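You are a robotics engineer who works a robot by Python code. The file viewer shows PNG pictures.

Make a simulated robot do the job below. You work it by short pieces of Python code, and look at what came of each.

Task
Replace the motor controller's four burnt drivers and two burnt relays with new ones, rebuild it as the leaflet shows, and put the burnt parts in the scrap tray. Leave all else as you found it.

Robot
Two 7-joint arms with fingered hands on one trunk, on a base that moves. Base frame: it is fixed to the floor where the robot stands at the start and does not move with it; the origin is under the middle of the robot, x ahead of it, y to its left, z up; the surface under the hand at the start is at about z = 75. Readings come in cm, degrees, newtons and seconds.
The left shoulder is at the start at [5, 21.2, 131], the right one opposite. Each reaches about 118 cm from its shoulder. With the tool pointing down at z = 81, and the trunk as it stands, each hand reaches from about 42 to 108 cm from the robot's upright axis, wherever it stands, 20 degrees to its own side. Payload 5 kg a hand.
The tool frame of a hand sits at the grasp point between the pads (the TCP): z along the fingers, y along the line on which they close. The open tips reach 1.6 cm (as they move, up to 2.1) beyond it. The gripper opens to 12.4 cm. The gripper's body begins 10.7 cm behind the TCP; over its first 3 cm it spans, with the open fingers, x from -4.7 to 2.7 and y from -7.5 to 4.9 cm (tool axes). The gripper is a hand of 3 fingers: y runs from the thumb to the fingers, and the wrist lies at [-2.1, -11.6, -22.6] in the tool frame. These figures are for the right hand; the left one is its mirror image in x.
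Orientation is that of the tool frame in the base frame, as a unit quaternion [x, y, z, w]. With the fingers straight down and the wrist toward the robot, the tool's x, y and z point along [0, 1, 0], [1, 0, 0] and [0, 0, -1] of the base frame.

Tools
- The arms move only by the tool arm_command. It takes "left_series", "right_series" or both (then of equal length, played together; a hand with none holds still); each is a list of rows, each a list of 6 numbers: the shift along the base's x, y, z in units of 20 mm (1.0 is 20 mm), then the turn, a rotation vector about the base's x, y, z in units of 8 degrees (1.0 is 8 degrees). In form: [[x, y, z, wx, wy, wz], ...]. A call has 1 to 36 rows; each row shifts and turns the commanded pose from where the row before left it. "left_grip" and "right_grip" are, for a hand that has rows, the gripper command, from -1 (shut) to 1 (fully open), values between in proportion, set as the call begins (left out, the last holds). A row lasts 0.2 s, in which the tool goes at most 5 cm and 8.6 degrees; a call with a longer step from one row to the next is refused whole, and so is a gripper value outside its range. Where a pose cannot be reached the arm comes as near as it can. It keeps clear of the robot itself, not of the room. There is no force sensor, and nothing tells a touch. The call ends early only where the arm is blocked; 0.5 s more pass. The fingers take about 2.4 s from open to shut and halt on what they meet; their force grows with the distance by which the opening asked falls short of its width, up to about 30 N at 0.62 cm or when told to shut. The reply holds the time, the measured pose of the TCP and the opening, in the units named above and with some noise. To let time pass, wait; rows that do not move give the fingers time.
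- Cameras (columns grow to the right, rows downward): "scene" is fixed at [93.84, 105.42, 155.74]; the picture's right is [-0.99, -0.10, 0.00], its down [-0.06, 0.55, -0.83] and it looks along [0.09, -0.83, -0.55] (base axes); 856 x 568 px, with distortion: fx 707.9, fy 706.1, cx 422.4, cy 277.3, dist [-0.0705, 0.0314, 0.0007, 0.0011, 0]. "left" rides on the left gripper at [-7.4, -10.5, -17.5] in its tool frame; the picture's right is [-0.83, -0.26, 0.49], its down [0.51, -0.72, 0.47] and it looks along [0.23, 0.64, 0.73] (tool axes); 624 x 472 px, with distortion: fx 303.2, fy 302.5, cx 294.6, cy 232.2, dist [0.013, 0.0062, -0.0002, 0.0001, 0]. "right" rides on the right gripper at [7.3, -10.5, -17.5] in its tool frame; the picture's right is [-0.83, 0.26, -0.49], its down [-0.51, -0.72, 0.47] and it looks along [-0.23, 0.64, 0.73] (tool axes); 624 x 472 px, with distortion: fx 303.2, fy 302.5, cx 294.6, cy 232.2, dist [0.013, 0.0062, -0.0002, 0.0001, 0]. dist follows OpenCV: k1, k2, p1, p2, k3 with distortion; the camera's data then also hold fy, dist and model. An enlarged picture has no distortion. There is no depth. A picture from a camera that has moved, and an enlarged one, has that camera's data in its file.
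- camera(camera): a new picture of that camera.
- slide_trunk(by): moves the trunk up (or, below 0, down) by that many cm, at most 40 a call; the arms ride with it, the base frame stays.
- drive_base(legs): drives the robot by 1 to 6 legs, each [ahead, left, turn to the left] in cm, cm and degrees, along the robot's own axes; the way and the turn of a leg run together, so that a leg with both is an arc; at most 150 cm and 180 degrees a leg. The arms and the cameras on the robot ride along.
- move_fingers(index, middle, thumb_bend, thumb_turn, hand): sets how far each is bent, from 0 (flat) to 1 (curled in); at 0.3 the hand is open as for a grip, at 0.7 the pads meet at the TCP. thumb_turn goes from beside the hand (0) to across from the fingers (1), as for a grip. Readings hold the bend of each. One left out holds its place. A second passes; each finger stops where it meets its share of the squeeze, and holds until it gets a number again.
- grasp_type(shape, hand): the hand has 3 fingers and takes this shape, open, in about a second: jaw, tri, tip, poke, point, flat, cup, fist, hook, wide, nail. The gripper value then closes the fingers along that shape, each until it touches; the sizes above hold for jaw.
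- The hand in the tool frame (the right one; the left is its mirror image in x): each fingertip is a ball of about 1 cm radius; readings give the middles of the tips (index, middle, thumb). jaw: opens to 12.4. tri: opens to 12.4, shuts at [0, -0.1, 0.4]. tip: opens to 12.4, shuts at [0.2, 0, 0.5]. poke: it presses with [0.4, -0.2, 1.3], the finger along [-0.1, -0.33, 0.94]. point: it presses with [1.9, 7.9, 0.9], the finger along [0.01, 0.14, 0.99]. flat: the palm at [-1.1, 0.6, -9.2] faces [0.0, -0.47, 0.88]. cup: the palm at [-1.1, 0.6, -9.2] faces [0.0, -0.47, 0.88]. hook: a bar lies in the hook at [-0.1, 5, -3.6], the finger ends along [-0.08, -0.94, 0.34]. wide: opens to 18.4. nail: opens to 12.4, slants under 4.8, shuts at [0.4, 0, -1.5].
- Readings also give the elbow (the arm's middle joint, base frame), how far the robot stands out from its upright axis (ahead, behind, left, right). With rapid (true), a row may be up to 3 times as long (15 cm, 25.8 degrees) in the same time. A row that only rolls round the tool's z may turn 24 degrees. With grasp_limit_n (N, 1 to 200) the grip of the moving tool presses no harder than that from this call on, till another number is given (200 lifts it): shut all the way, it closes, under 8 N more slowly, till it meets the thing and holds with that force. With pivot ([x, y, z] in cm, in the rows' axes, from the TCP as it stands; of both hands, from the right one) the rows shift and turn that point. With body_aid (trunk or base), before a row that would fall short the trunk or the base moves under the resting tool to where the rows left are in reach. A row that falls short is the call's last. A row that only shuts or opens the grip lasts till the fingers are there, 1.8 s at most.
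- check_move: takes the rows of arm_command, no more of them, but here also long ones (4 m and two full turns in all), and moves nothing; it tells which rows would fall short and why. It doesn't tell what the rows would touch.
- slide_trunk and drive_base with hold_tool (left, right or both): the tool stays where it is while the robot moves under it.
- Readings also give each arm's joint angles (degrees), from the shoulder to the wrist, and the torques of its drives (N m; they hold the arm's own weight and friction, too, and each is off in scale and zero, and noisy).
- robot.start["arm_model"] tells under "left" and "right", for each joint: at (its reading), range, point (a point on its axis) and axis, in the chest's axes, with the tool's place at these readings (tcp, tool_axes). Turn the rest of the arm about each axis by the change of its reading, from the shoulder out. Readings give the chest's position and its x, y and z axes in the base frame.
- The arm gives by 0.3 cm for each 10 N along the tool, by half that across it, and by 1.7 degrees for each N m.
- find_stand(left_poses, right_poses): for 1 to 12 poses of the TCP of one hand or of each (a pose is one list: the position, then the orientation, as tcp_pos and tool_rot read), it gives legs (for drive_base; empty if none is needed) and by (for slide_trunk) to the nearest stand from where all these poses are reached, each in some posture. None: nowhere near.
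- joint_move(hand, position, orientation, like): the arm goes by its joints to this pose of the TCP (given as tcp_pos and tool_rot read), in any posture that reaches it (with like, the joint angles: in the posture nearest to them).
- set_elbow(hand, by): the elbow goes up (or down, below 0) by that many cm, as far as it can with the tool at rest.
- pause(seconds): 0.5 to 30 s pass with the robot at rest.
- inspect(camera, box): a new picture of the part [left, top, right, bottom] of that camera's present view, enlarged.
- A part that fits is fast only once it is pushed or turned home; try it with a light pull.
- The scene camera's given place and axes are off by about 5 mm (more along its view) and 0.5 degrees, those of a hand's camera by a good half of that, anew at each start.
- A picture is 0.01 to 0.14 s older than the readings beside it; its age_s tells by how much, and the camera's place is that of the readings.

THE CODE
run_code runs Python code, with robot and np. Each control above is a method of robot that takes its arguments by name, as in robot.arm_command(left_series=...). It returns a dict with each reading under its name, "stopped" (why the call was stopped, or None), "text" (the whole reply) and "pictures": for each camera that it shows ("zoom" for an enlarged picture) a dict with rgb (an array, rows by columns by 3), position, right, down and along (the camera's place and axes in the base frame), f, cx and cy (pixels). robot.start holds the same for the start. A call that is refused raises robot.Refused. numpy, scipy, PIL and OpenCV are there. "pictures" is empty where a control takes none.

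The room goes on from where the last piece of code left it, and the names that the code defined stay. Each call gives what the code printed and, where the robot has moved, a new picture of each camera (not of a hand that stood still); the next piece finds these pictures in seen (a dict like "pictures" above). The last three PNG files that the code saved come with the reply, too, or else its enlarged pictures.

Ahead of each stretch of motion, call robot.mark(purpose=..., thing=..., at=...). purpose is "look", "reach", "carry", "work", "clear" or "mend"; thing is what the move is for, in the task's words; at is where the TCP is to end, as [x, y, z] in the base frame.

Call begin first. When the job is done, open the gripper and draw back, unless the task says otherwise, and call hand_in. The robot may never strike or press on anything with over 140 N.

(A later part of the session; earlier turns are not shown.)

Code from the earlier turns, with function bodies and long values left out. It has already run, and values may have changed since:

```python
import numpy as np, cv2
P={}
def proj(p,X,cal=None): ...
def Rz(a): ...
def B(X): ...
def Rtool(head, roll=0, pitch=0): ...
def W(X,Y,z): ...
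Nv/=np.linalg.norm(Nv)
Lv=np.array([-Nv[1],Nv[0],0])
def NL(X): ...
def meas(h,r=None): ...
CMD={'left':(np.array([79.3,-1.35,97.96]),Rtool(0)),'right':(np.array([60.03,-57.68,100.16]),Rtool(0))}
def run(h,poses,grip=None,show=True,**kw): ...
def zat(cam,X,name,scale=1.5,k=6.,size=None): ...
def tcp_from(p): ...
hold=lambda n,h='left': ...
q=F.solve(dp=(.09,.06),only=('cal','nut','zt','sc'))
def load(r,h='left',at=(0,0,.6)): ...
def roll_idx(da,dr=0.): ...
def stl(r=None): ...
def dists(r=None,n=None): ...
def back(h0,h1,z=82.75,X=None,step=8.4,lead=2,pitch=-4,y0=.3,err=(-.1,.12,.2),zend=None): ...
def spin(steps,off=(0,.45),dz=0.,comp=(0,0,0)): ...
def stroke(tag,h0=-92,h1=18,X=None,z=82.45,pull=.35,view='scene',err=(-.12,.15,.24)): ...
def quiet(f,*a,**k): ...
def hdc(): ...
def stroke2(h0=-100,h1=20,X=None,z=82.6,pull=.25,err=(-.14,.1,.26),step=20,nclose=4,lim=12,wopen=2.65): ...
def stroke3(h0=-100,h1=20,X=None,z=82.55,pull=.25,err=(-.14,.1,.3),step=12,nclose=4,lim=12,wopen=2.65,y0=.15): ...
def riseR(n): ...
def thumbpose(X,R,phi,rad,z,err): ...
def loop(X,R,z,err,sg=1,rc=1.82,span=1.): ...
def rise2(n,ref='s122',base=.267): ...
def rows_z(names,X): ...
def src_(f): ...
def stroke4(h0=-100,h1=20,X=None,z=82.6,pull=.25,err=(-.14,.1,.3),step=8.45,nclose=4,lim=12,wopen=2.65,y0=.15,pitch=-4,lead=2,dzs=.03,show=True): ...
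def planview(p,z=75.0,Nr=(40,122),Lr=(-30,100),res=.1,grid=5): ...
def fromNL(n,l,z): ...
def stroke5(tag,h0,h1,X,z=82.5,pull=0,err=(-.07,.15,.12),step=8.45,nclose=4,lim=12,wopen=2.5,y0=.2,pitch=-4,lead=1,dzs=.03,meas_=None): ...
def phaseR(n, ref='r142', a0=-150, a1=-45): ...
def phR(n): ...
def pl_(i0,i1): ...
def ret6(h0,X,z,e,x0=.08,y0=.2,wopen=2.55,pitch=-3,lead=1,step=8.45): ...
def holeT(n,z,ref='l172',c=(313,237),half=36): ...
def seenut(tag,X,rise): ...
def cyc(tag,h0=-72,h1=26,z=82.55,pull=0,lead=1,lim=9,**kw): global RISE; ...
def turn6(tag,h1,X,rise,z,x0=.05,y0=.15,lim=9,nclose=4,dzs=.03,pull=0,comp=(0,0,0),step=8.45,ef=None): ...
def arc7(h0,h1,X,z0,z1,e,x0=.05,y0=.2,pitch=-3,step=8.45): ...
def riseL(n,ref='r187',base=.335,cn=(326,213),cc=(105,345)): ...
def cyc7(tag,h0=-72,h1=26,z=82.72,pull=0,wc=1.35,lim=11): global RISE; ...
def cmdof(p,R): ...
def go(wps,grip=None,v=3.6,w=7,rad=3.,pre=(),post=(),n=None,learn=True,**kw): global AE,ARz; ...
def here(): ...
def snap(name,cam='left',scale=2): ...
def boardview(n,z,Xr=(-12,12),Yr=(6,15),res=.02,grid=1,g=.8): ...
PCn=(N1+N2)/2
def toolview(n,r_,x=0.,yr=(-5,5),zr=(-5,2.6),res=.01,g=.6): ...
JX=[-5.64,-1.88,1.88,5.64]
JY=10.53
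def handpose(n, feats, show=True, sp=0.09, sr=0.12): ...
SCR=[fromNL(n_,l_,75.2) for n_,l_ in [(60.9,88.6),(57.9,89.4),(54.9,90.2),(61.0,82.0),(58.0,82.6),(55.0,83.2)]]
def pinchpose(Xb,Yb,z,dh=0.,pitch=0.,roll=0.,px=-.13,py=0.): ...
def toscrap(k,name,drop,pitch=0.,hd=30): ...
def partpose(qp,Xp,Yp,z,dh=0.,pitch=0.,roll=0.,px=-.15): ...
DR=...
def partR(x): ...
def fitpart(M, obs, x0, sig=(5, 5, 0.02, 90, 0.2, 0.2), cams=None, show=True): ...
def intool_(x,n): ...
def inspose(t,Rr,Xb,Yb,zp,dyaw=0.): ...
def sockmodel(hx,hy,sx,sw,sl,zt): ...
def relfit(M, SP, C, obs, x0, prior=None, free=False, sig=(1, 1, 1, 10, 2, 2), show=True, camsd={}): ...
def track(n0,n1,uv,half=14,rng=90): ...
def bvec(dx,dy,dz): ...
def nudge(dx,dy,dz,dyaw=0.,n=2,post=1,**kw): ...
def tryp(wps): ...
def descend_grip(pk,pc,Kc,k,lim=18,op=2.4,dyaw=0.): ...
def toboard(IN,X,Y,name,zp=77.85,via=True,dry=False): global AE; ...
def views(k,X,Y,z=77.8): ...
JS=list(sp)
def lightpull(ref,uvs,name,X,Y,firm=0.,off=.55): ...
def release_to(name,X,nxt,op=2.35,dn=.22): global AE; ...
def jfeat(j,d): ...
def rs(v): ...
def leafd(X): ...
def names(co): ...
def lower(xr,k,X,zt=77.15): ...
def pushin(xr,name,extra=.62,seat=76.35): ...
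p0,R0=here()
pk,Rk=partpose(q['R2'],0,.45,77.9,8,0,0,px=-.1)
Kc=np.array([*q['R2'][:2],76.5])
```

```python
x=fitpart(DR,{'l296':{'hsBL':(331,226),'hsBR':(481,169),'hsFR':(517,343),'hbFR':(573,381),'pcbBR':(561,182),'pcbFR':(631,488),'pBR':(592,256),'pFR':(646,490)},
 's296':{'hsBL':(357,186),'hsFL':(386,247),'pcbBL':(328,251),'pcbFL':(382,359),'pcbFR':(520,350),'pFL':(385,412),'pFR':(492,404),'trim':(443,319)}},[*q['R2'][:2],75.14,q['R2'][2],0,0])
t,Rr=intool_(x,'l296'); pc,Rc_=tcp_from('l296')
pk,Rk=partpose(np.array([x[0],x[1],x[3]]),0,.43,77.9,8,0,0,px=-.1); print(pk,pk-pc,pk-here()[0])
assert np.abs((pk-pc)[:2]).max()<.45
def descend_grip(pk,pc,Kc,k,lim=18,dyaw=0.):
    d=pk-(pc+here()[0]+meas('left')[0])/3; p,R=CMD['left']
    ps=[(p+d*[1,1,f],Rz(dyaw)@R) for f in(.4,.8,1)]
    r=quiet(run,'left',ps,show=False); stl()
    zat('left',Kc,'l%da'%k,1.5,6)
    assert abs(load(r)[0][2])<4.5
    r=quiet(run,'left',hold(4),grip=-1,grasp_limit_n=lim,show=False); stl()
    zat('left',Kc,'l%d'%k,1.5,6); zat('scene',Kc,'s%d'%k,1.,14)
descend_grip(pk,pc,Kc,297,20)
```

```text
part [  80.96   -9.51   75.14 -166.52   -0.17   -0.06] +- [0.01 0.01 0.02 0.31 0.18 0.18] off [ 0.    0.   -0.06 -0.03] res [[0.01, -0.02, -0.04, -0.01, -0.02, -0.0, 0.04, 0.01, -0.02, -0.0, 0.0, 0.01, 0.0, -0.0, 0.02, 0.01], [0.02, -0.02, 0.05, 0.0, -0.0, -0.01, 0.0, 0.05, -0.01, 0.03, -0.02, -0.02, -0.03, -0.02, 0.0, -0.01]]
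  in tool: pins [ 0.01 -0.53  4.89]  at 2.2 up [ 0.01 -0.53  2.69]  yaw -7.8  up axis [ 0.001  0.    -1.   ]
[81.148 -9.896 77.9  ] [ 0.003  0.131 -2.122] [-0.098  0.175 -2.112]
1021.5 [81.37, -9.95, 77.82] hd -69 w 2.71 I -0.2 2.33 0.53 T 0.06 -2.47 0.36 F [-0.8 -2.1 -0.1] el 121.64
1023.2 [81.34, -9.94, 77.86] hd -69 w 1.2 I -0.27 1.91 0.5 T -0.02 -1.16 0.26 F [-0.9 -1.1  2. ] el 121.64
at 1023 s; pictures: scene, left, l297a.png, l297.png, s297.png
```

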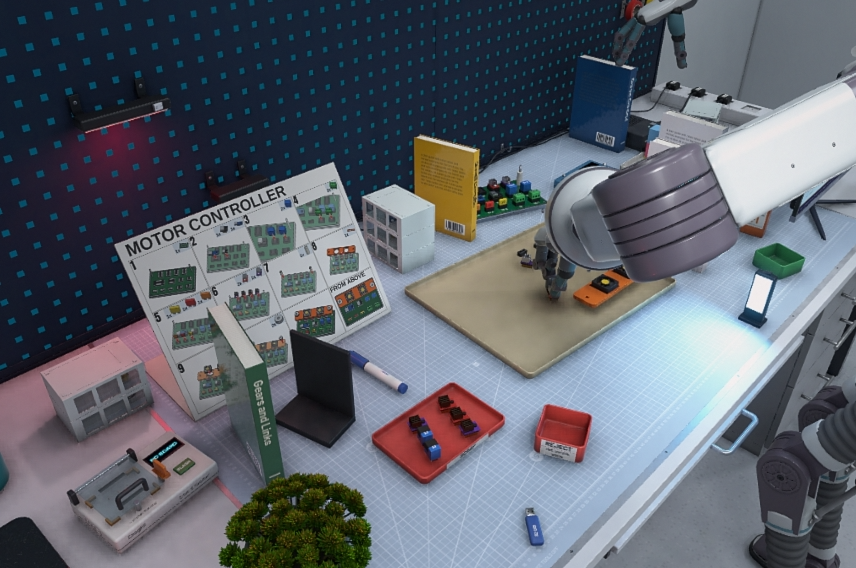

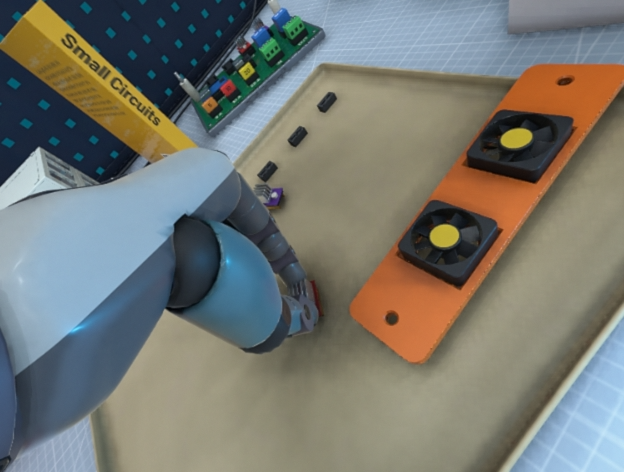

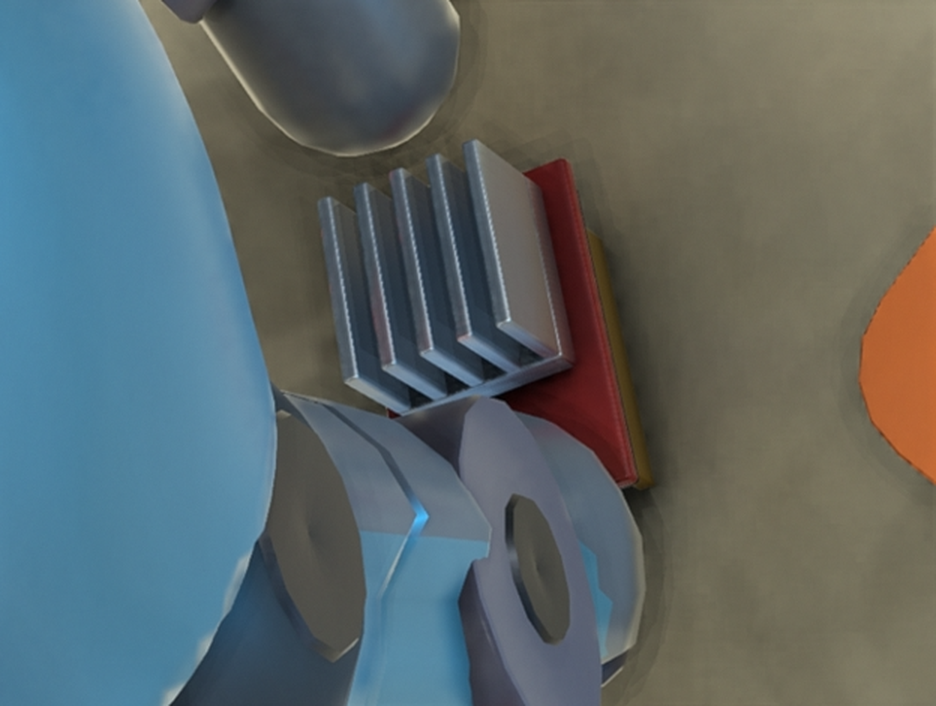

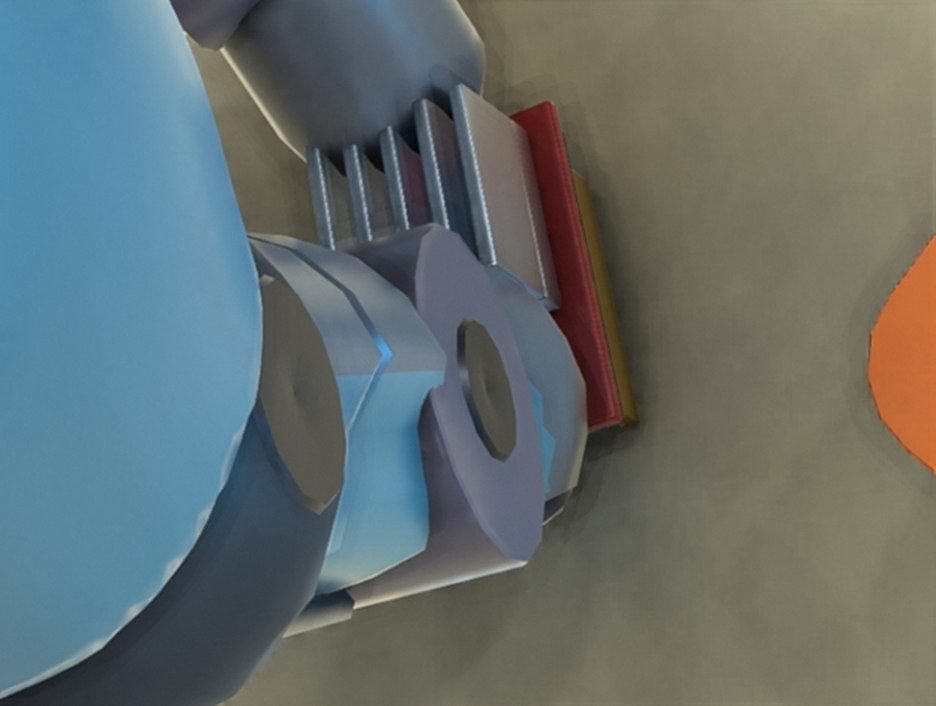

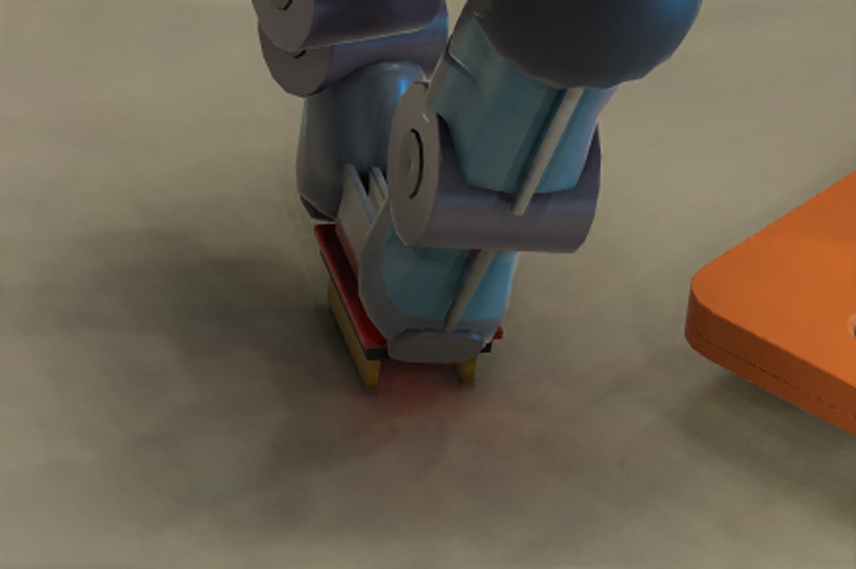

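```python
x=fitpart(DR,{'l297':{'hsBL':(307,149),'hsBR':(463,84),'hsFR':(497,263),'hbFR':(561,306),'pcbBR':(553,101),'pcbFR':(623,419),'pBR':(586,179),'pFR':(638,423)},
 's297':{'hsBL':(344,166),'pcbBL':(314,227),'pcbFL':(362,340),'pcbFR':(504,330),'pFL':(366,392),'pFR':(475,385)}},[*q['R2'][:2],75.14,q['R2'][2],0,0],sig=(5,5,.03,90,2,2))
t,Rr=intool_(x,'l297'); IN=(t,Rr)
ps=toboard(IN,JX[1],JY,'new red driver',dry=True)
assert np.abs(B(ps[-1][0])[:2]-[JX[1],10.6]).max()<.8
r=toboard(IN,JX[1],JY,'new red driver'); views(298,JX[1],JY)
```

```text
part [  81.16  -10.18   75.13 -166.72    1.02    0.29] +- [0.02 0.02 0.03 0.36 0.41 0.44] off [ 0.   -0.   -0.06  0.05] res [[0.0, -0.04, -0.03, -0.01, -0.02, -0.0, 0.04, 0.02, -0.02, 0.0, -0.03, -0.01, 0.02, 0.03, 0.03, 0.01], [0.01, -0.04, -0.01, 0.01, 0.06, 0.04, -0.03, 0.05, 0.02, -0.03, -0.03, -0.04]]
  in tool: pins [-0.07  0.16  2.69]  at 2.2 up [-0.08  0.12  0.49]  yaw -8.1  up axis [-0.003 -0.02  -1.   ]
TCP board [-1.85 10.41 80.54]
rows 17 clear (np.float64(4.5), 'wall') row 14 q [ 86.  25. -81.  62.  50. -48.  38.]
TCP board [-1.85 10.41 80.54]
rows 17 clear (np.float64(4.5), 'wall') row 14 q [ 86.  25. -81.  62.  50. -48.  38.]
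   err [ 0.1   0.17 -0.55] [ 0.02 -0.    0.41]
1027.1 [97.3, -52.22, 80.39] hd -50 w 1.19 I -0.27 1.91 0.5 T -0.02 -1.16 0.26 F [0.  0.4 0.5] el 113.17
at 1027 s; pictures: scene, left, l298.png, s298.png, r298.png
```

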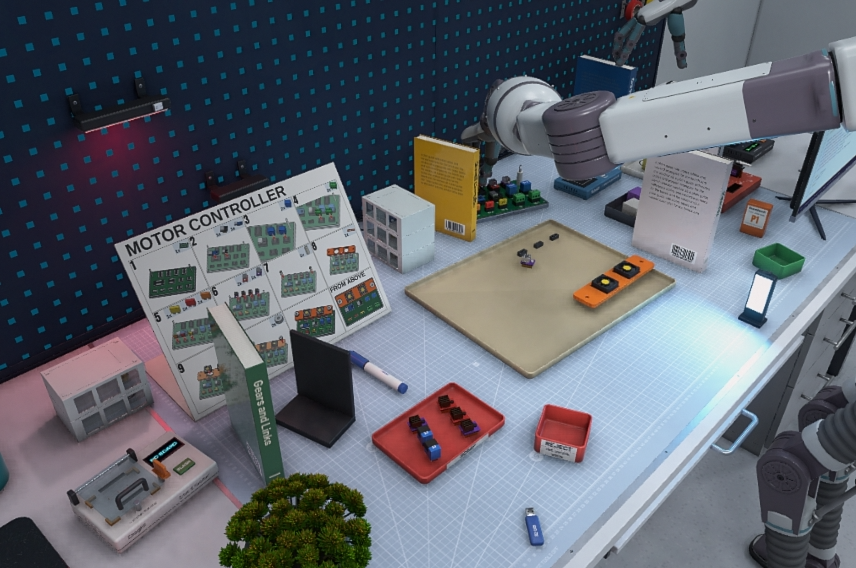

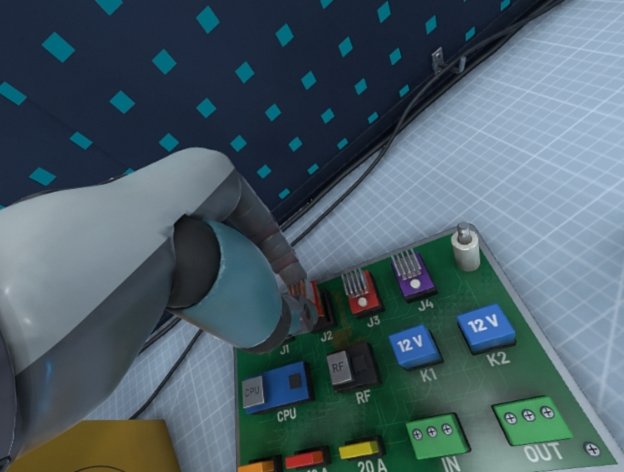

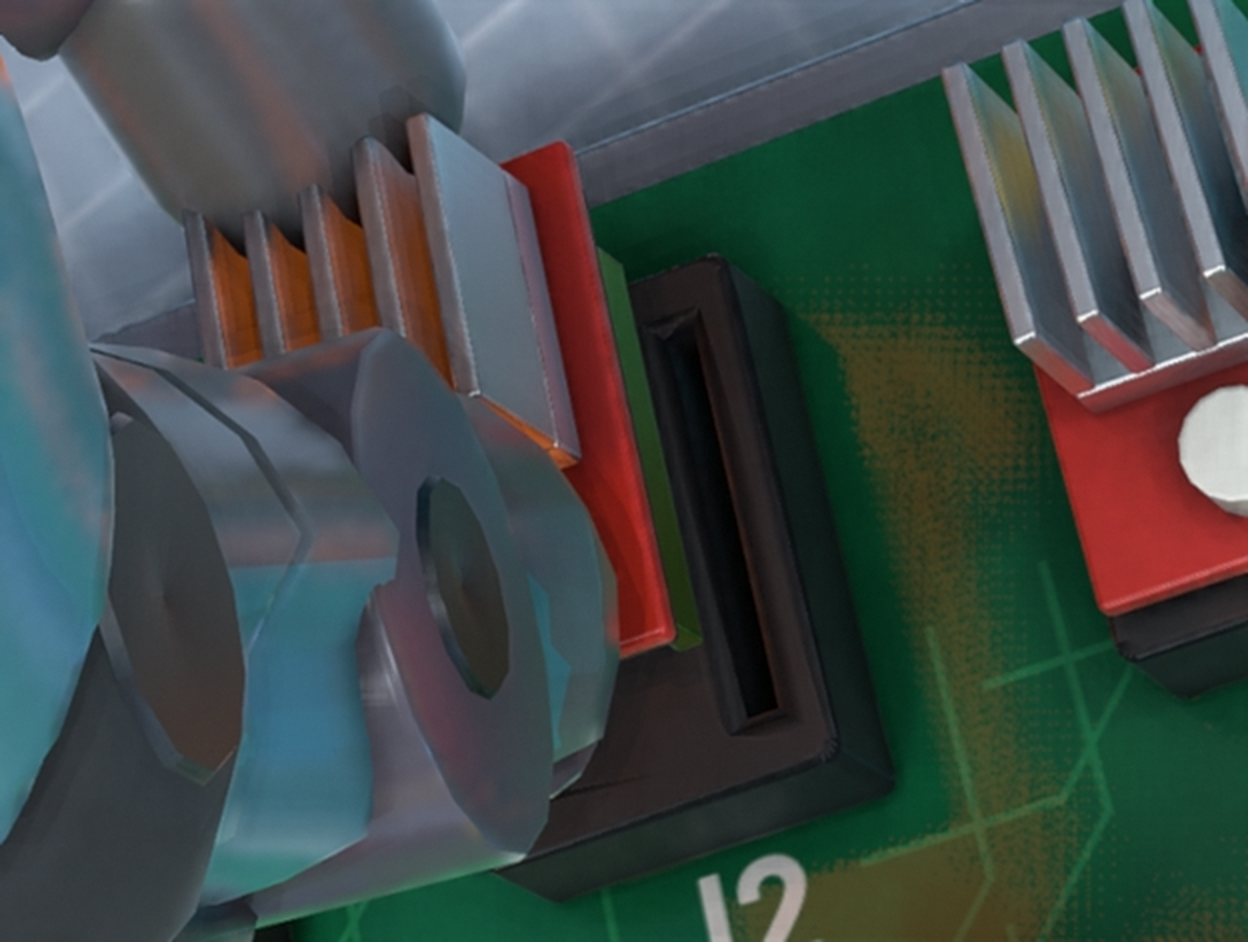

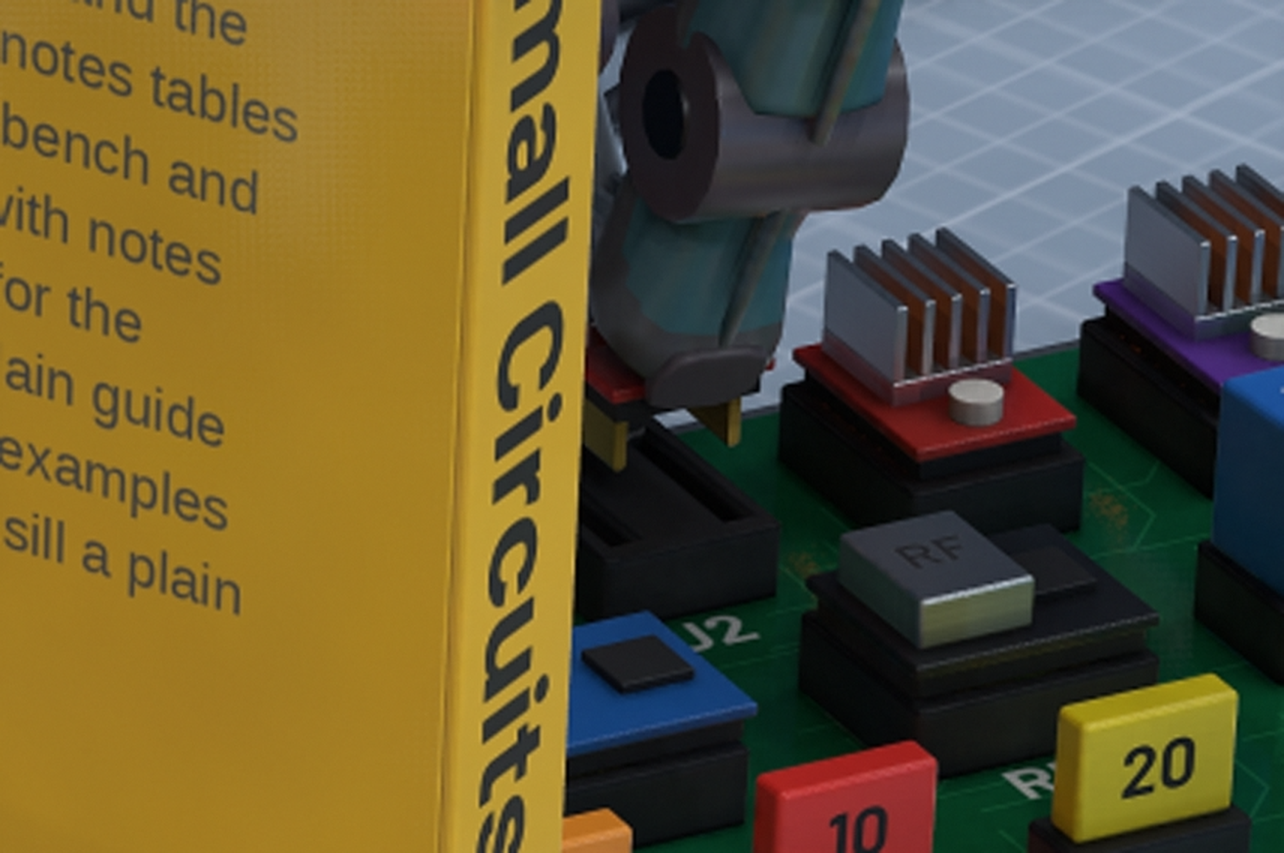

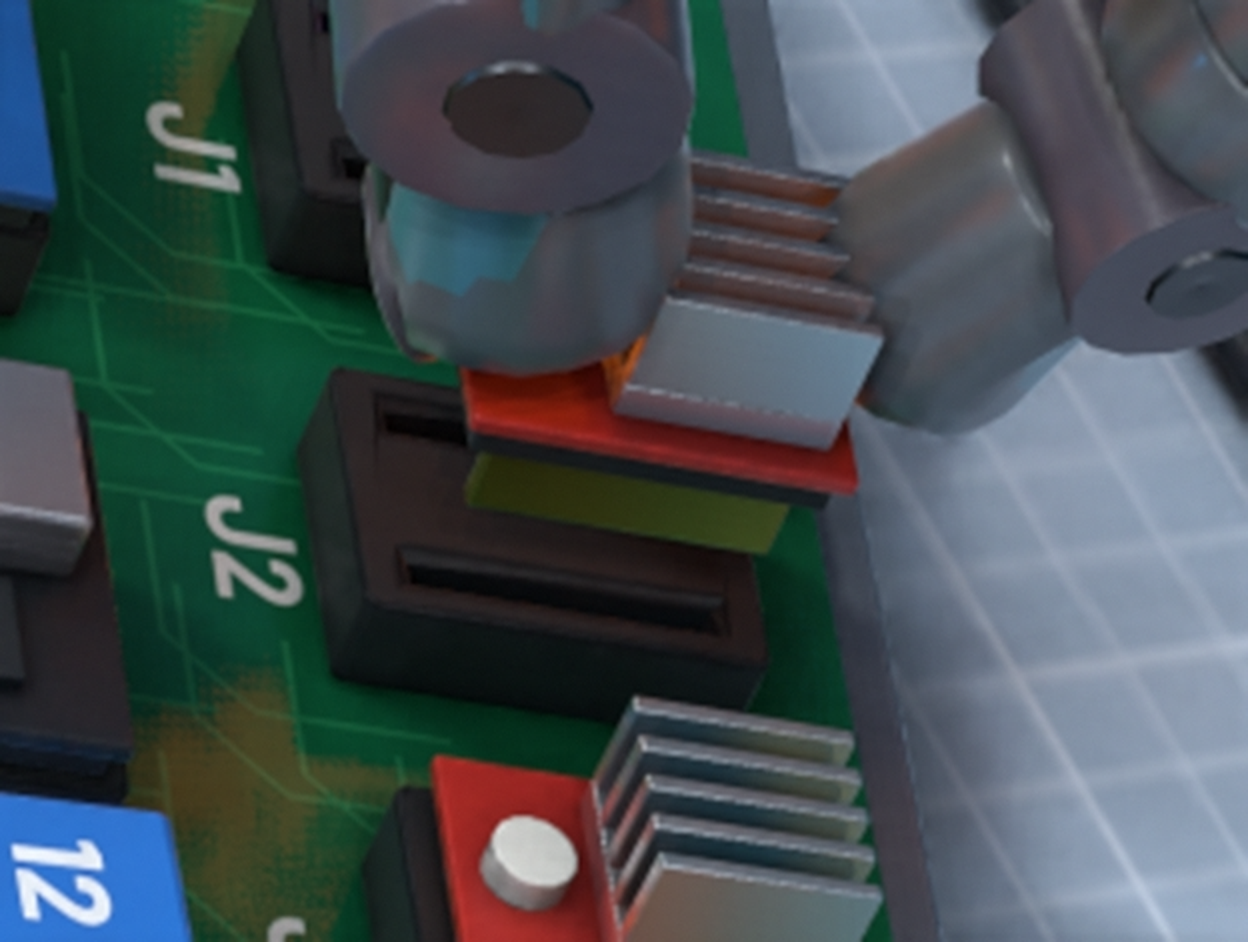

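```python
obs={'l298':{'hsBL':(182,213),'hsBR':(427,112),'hsFR':(479,392),'hbFR':(583,458),'pcbBR':(569,140),'pcbFR':(675,633),'pBR':(622,266),'pFR':(701,645),'StBR':(721,253),'StFR':(833,750),'SbFR':(895,787),'SbBR':(783,304),'oBR':(699,308),'iBR':(643,326),'oFR':(795,717),'iFR':(731,735)},
's298':{'pcbFL':(612,392),'pFL':(616,472),'pFR':(739,443),'StFL':(611,559),'StFR':(779,523),'SbFR':(776,591),'oFL':(613,548),'iFL':(646,540),'oFR':(756,516),'iFR':(724,523)},
'r298':{'hsBR':(882,334),'hsFR':(668,298),'hbBR':(829,449),'hbFR':(615,412),'pcbBR':(857,485),'pcbFR':(469,417),'pFR':(466,504),'pBR':(765,555),'StFR':(368,602),'StBR':(767,662),'SbFR':(333,677),'StFL':(336,368),'oFR':(400,586),'oBR':(730,637),'iFR':(398,545),'iBR':(727,596)}}
xr,cs,_=relfit(DR,JS,(JX[1],JY),obs,[0,0,77.8,0,0,0])
lower(xr,299,JX[1])
```

```text
part rel socket [-0.01  0.11 77.82  0.04  0.19  0.08] +- [0.01 0.01 0.02 0.39 0.37 0.4 ]
  cams [[0.16, -0.0, -0.12, 0.02], [0.01, -0.02, -0.01, 0.07], [0.05, 0.0, 0.15, 0.13]] sock [ 1.07  1.47  0.69  0.18  1.22 77.  ]
   l298 {'hsBL': [0.02, -0.03], 'hbFR': [0.02, 0.03], 'pcbFR': [-0.03, 0.01]}
   s298 {'pcbFL': [0.03, 0.04], 'pFL': [-0.02, -0.04], 'iFL': [-0.03, 0.01]}
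   r298 {'hbBR': [-0.03, 0.03], 'hbFR': [-0.04, 0.03], 'pcbFR': [0.04, 0.02]}
1027.9 [97.17, -51.94, 79.82] hd -50 w 1.19 I -0.27 1.91 0.5 T -0.02 -1.16 0.26 F [ 0.3 -0.   0.1] el 112.82
at 1028 s; pictures: scene, left, l299.png, s299.png, r299.png
```

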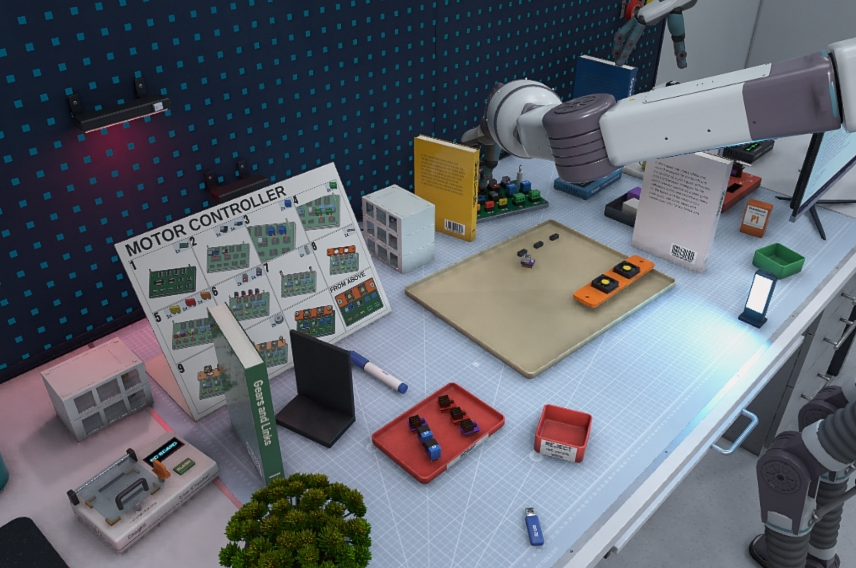

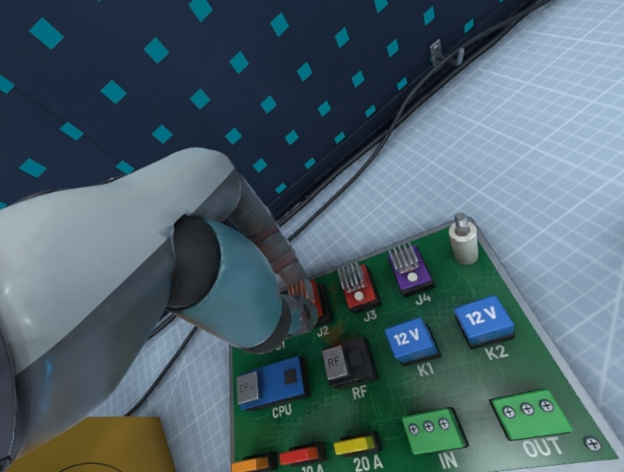

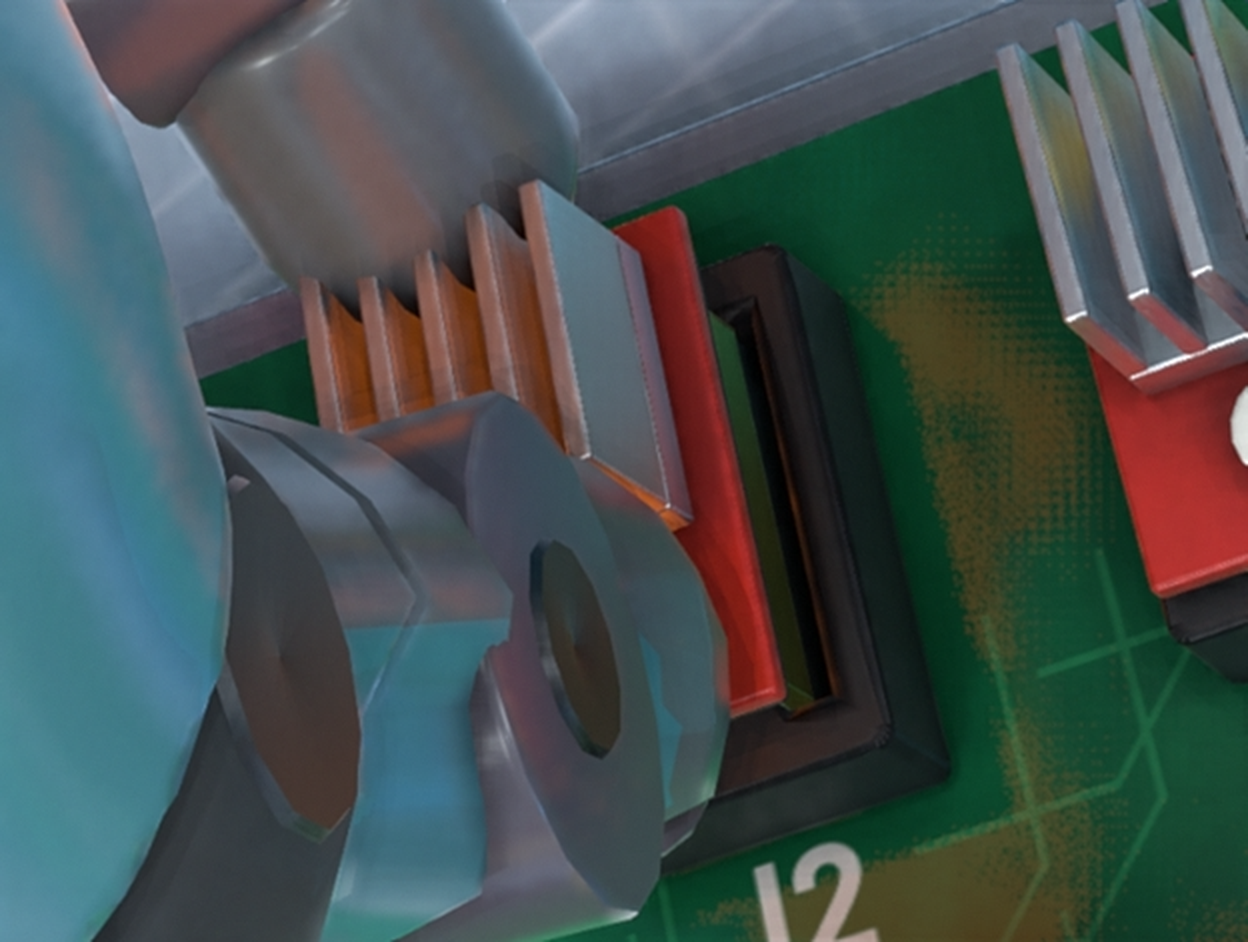

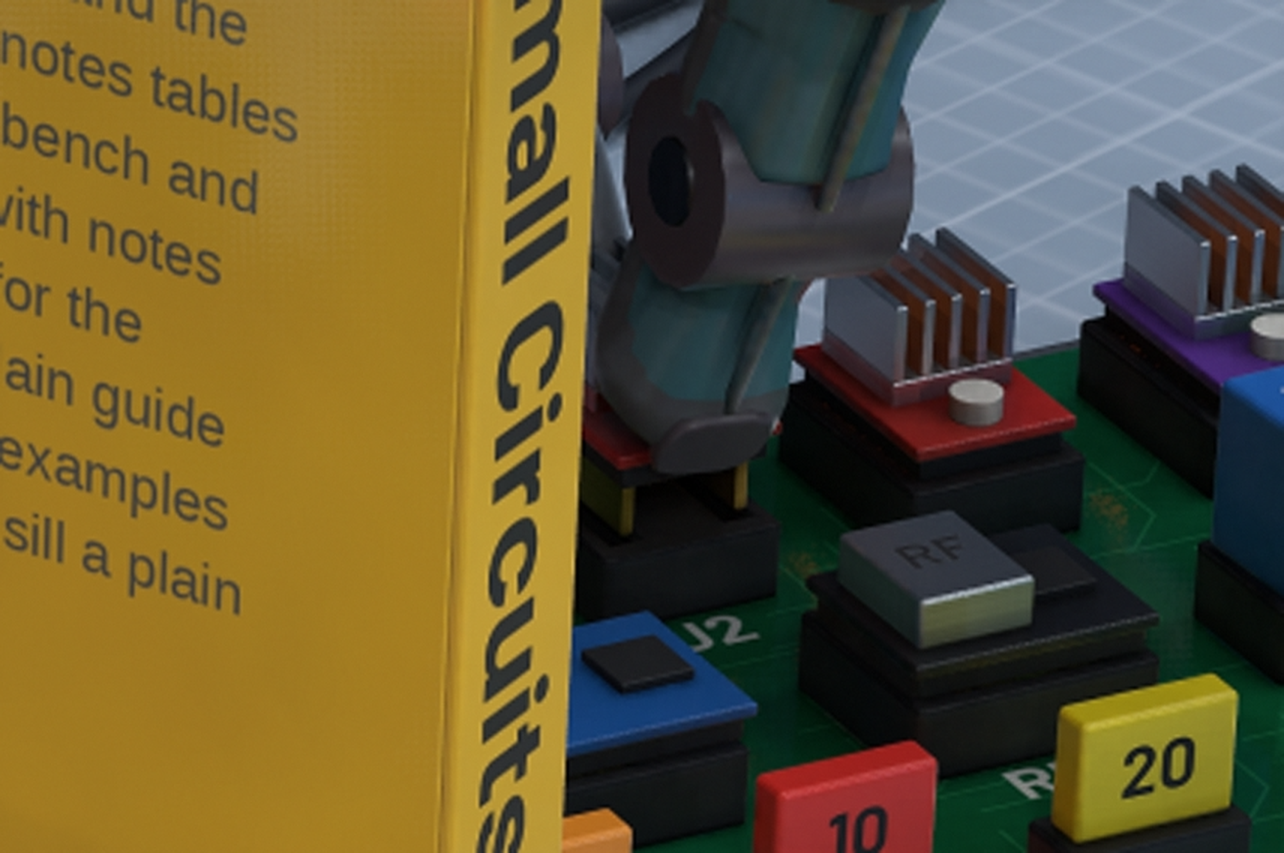

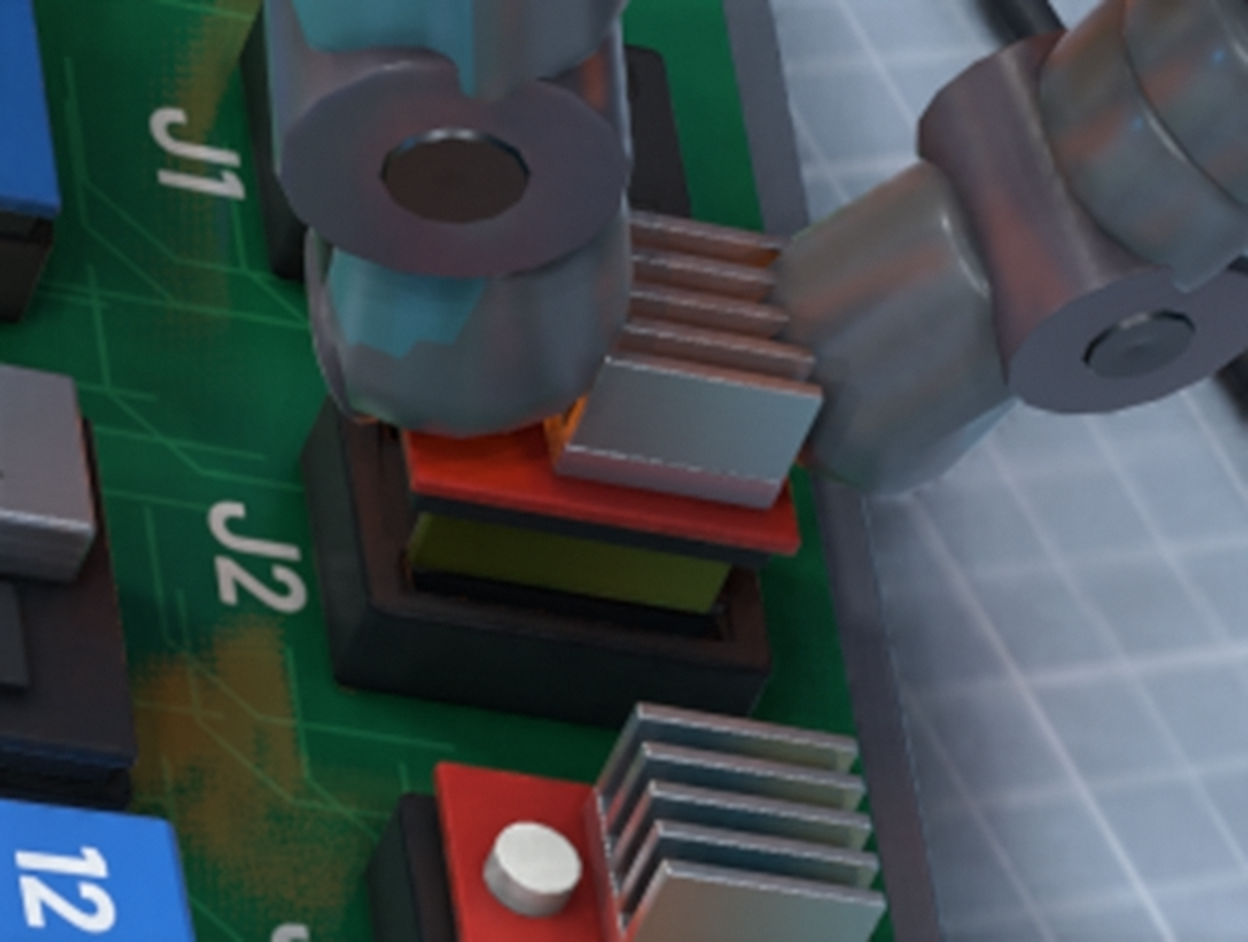

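```python
obs={'l299':{'hsBL':(297,281),'hsBR':(539,178),'hsFR':(590,457),'hbFR':(693,522),'pcbBR':(679,205),'pcbFR':(785,696),'pBR':(732,332),'pFR':(811,707),'StBR':(780,243),'StFR':(887,738),'SbFR':(951,774),'SbBR':(841,297),'oBR':(757,298),'oFR':(849,704)},
's299':{'pcbFL':(619,458),'pFL':(623,537),'pFR':(747,509),'StFL':(611,559),'StFR':(779,523),'SbFR':(776,591),'oFL':(613,548),'iFL':(646,540),'oFR':(756,516),'iFR':(724,523)},
'r299':{'hsBR':(822,394),'hsFR':(607,359),'hbBR':(770,508),'hbFR':(555,472),'pcbBR':(798,545),'pcbFR':(412,477),'pFR':(408,563),'pBR':(706,614),'StFR':(371,609),'StBR':(771,669),'SbFR':(336,684),'oFR':(403,593),'oBR':(733,644)}}
xr,cs,_=relfit(DR,JS,(JX[1],JY),obs,[0,0,77.15,0,0,0])
r=pushin(xr,'new red driver',.7); views(300,JX[1],JY)
```

```text
part rel socket [-0.03 -0.12 77.16  0.12  0.13 -0.25] +- [0.01 0.01 0.02 0.4  0.37 0.4 ]
  cams [[-0.19, -0.12, -0.05, 0.01], [0.0, -0.02, -0.02, 0.04], [0.01, 0.0, 0.2, 0.14]] sock [ 1.07  1.47  0.69  0.18  1.22 77.  ]
   l299 {'hsBL': [0.03, -0.04], 'pcbFR': [-0.03, -0.01]}
   s299 {'pcbFL': [0.02, 0.03], 'pFL': [-0.02, -0.04], 'pFR': [-0.02, -0.04], 'StFR': [0.03, -0.01]}
   r299 {'hbBR': [-0.03, 0.03], 'hbFR': [-0.03, 0.03], 'pBR': [0.0, -0.03]}
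1029.3 [97.38, -52.14, 78.92] hd -50 w 1.1 I -0.34 1.83 0.48 T -0.02 -1.16 0.26 F [-1.8  0.  12.7] el 112.27
at 1029 s; pictures: scene, left, l300.png, s300.png, r300.png
```

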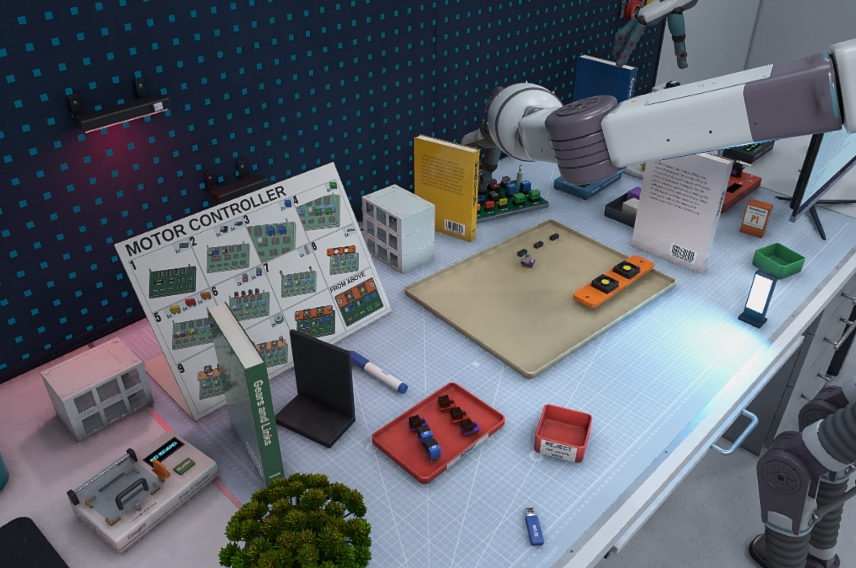

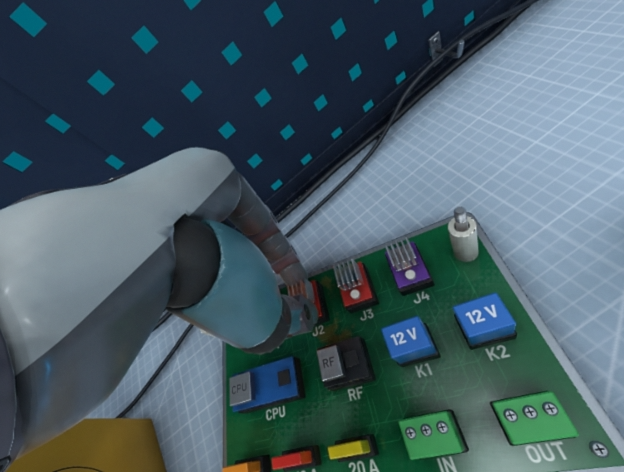

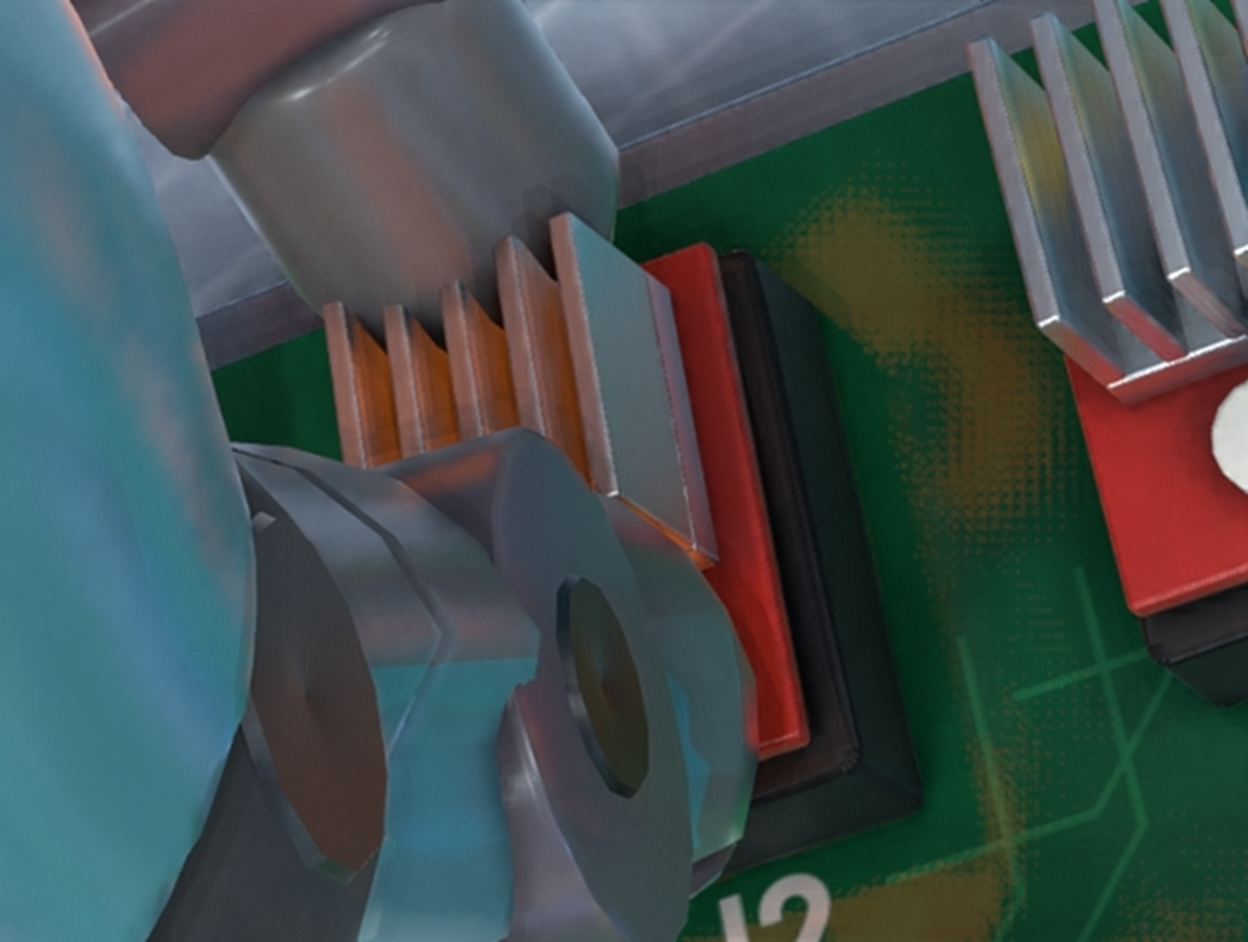

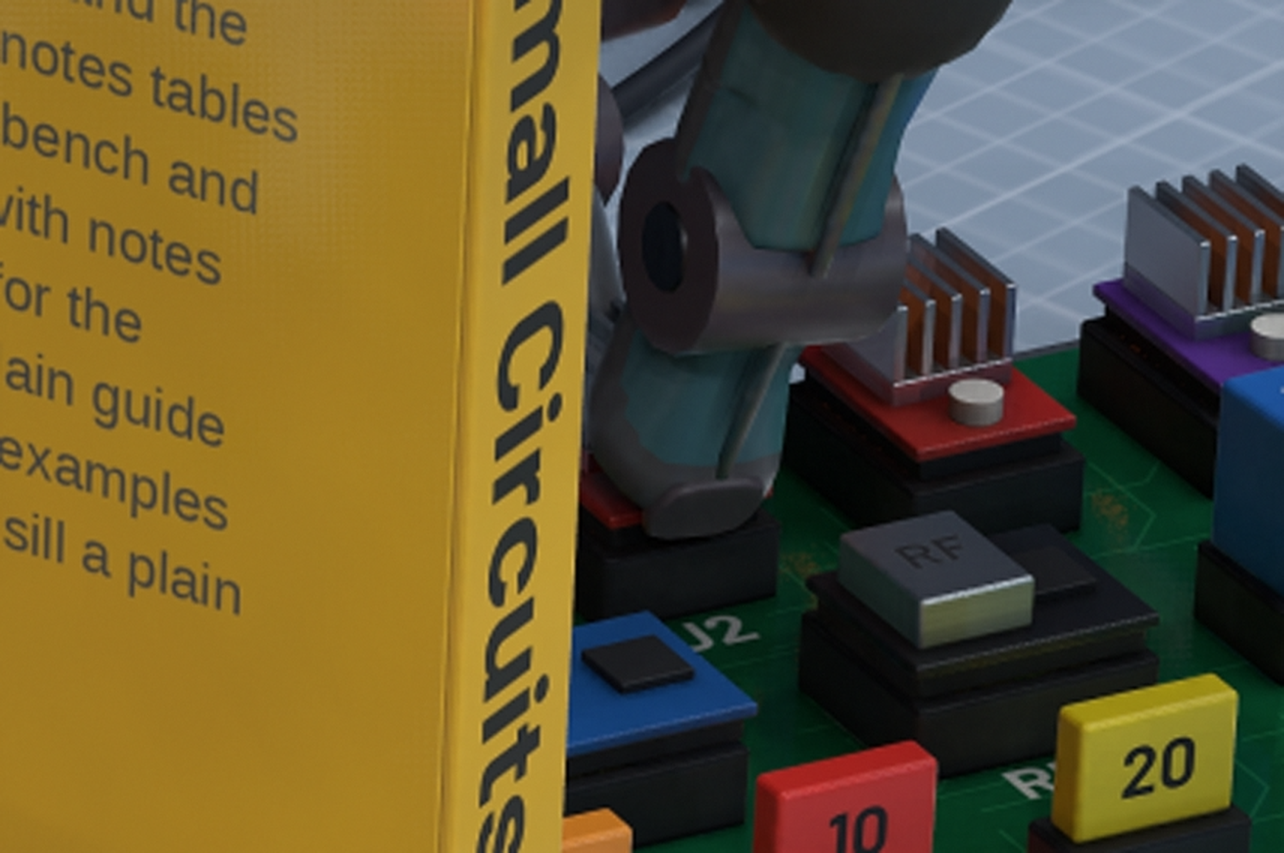

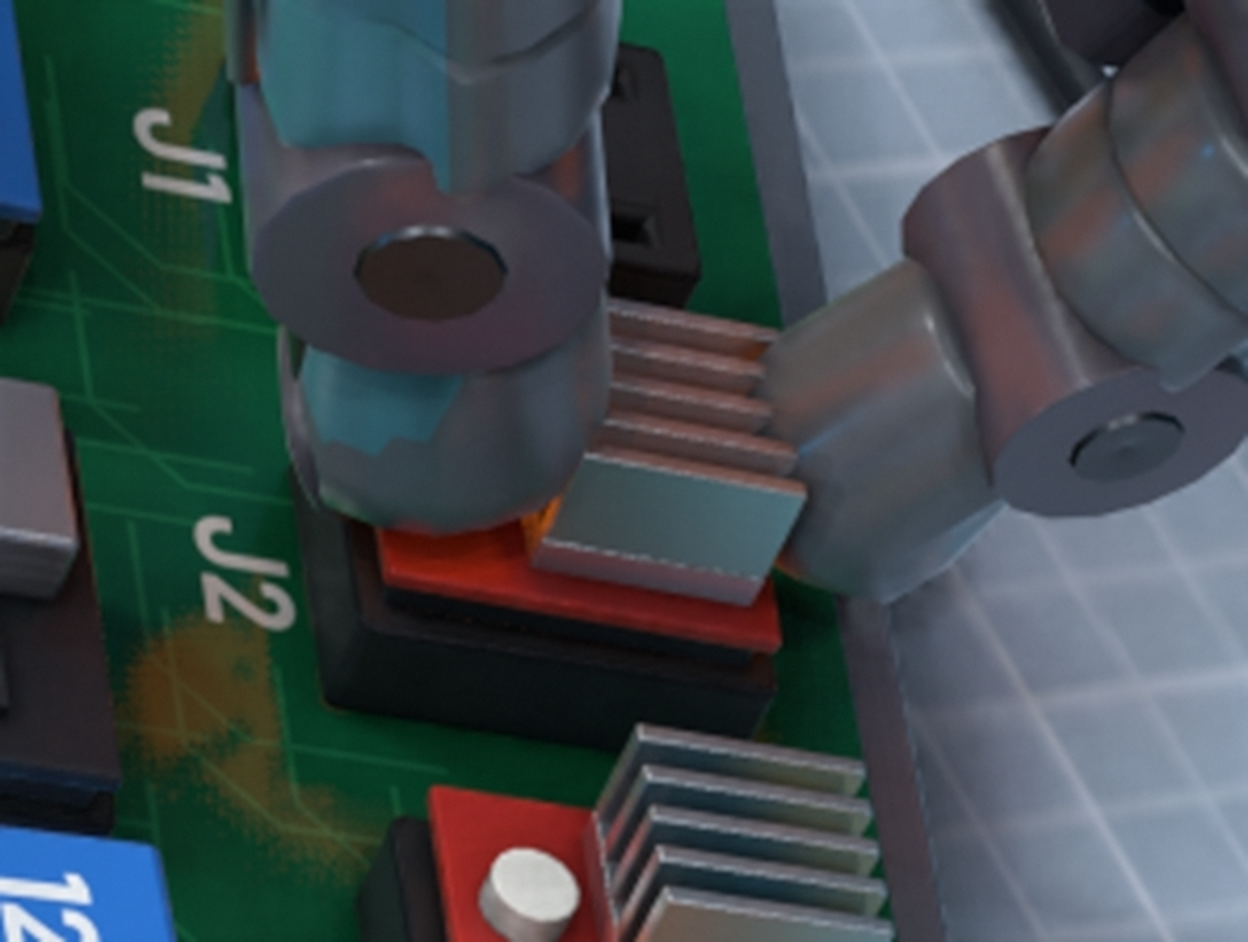

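```python
obs={'l300':{'hsBL':(322,306),'hsBR':(569,211),'hsFR':(619,493),'hbFR':(719,559),'pcbBR':(709,241),'pcbFR':(808,735),'StBR':(751,249),'StFR':(856,765),'SbFR':(922,803),'SbBR':(814,305)},
's300':{'pcbFL':(612,518),'StFL':(611,559),'StFR':(779,523),'SbFR':(776,591)},
'r300':{'hsBR':(806,491),'hsFR':(587,455),'hbBR':(753,604),'hbFR':(532,567),'pcbBR':(781,643),'pcbFR':(383,574),'StFR':(362,625),'StBR':(778,688),'SbFR':(327,703)}}
xr,cs,_=relfit(DR,JS,(JX[1],JY),obs,[0,0,76.4,0,0,0])
assert abs(xr[2]-76.35)<.07
d=lightpull('s300',[(612,520),(975,402)],'s301',JX[1],JY,firm=0,off=.62)
zat('right',W(JX[1],JY+.3,77.8),'r301',2,15)
print([np.round(track('r300','r301',uv,rng=40)[0]-uv,1) for uv in[(781,643),(383,578),(530,890)]])
```

```text
part rel socket [-0.03  0.01 76.39 -0.4   0.65  1.32] +- [0.03 0.02 0.03 0.49 0.55 0.69]
  cams [[0.05, 0.0, -0.09, -0.13], [0.02, -0.02, -0.01, 0.17], [-0.01, -0.02, 0.12, 0.08]] sock [ 1.07  1.47  0.69  0.18  1.22 77.  ]
   l300 {}
   s300 {'StFL': [-0.03, 0.01]}
   r300 {'pcbFR': [0.05, 0.01]}
up 0.86
1030.2 [97.28, -52.08, 79.03] hd -50 w 1.08 I -0.34 1.83 0.48 T -0.02 -1.16 0.26 F [-0.9 -1.1 -0.4] el 112.33
[array([ 0.5, -0.1]), array([0. , 0.1])]
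[array([-7.8, -1.8]), array([-0.5, -0.6]), array([-4.3, -6.1])]
at 1030 s; pictures: scene, s301.png, r301.png
```

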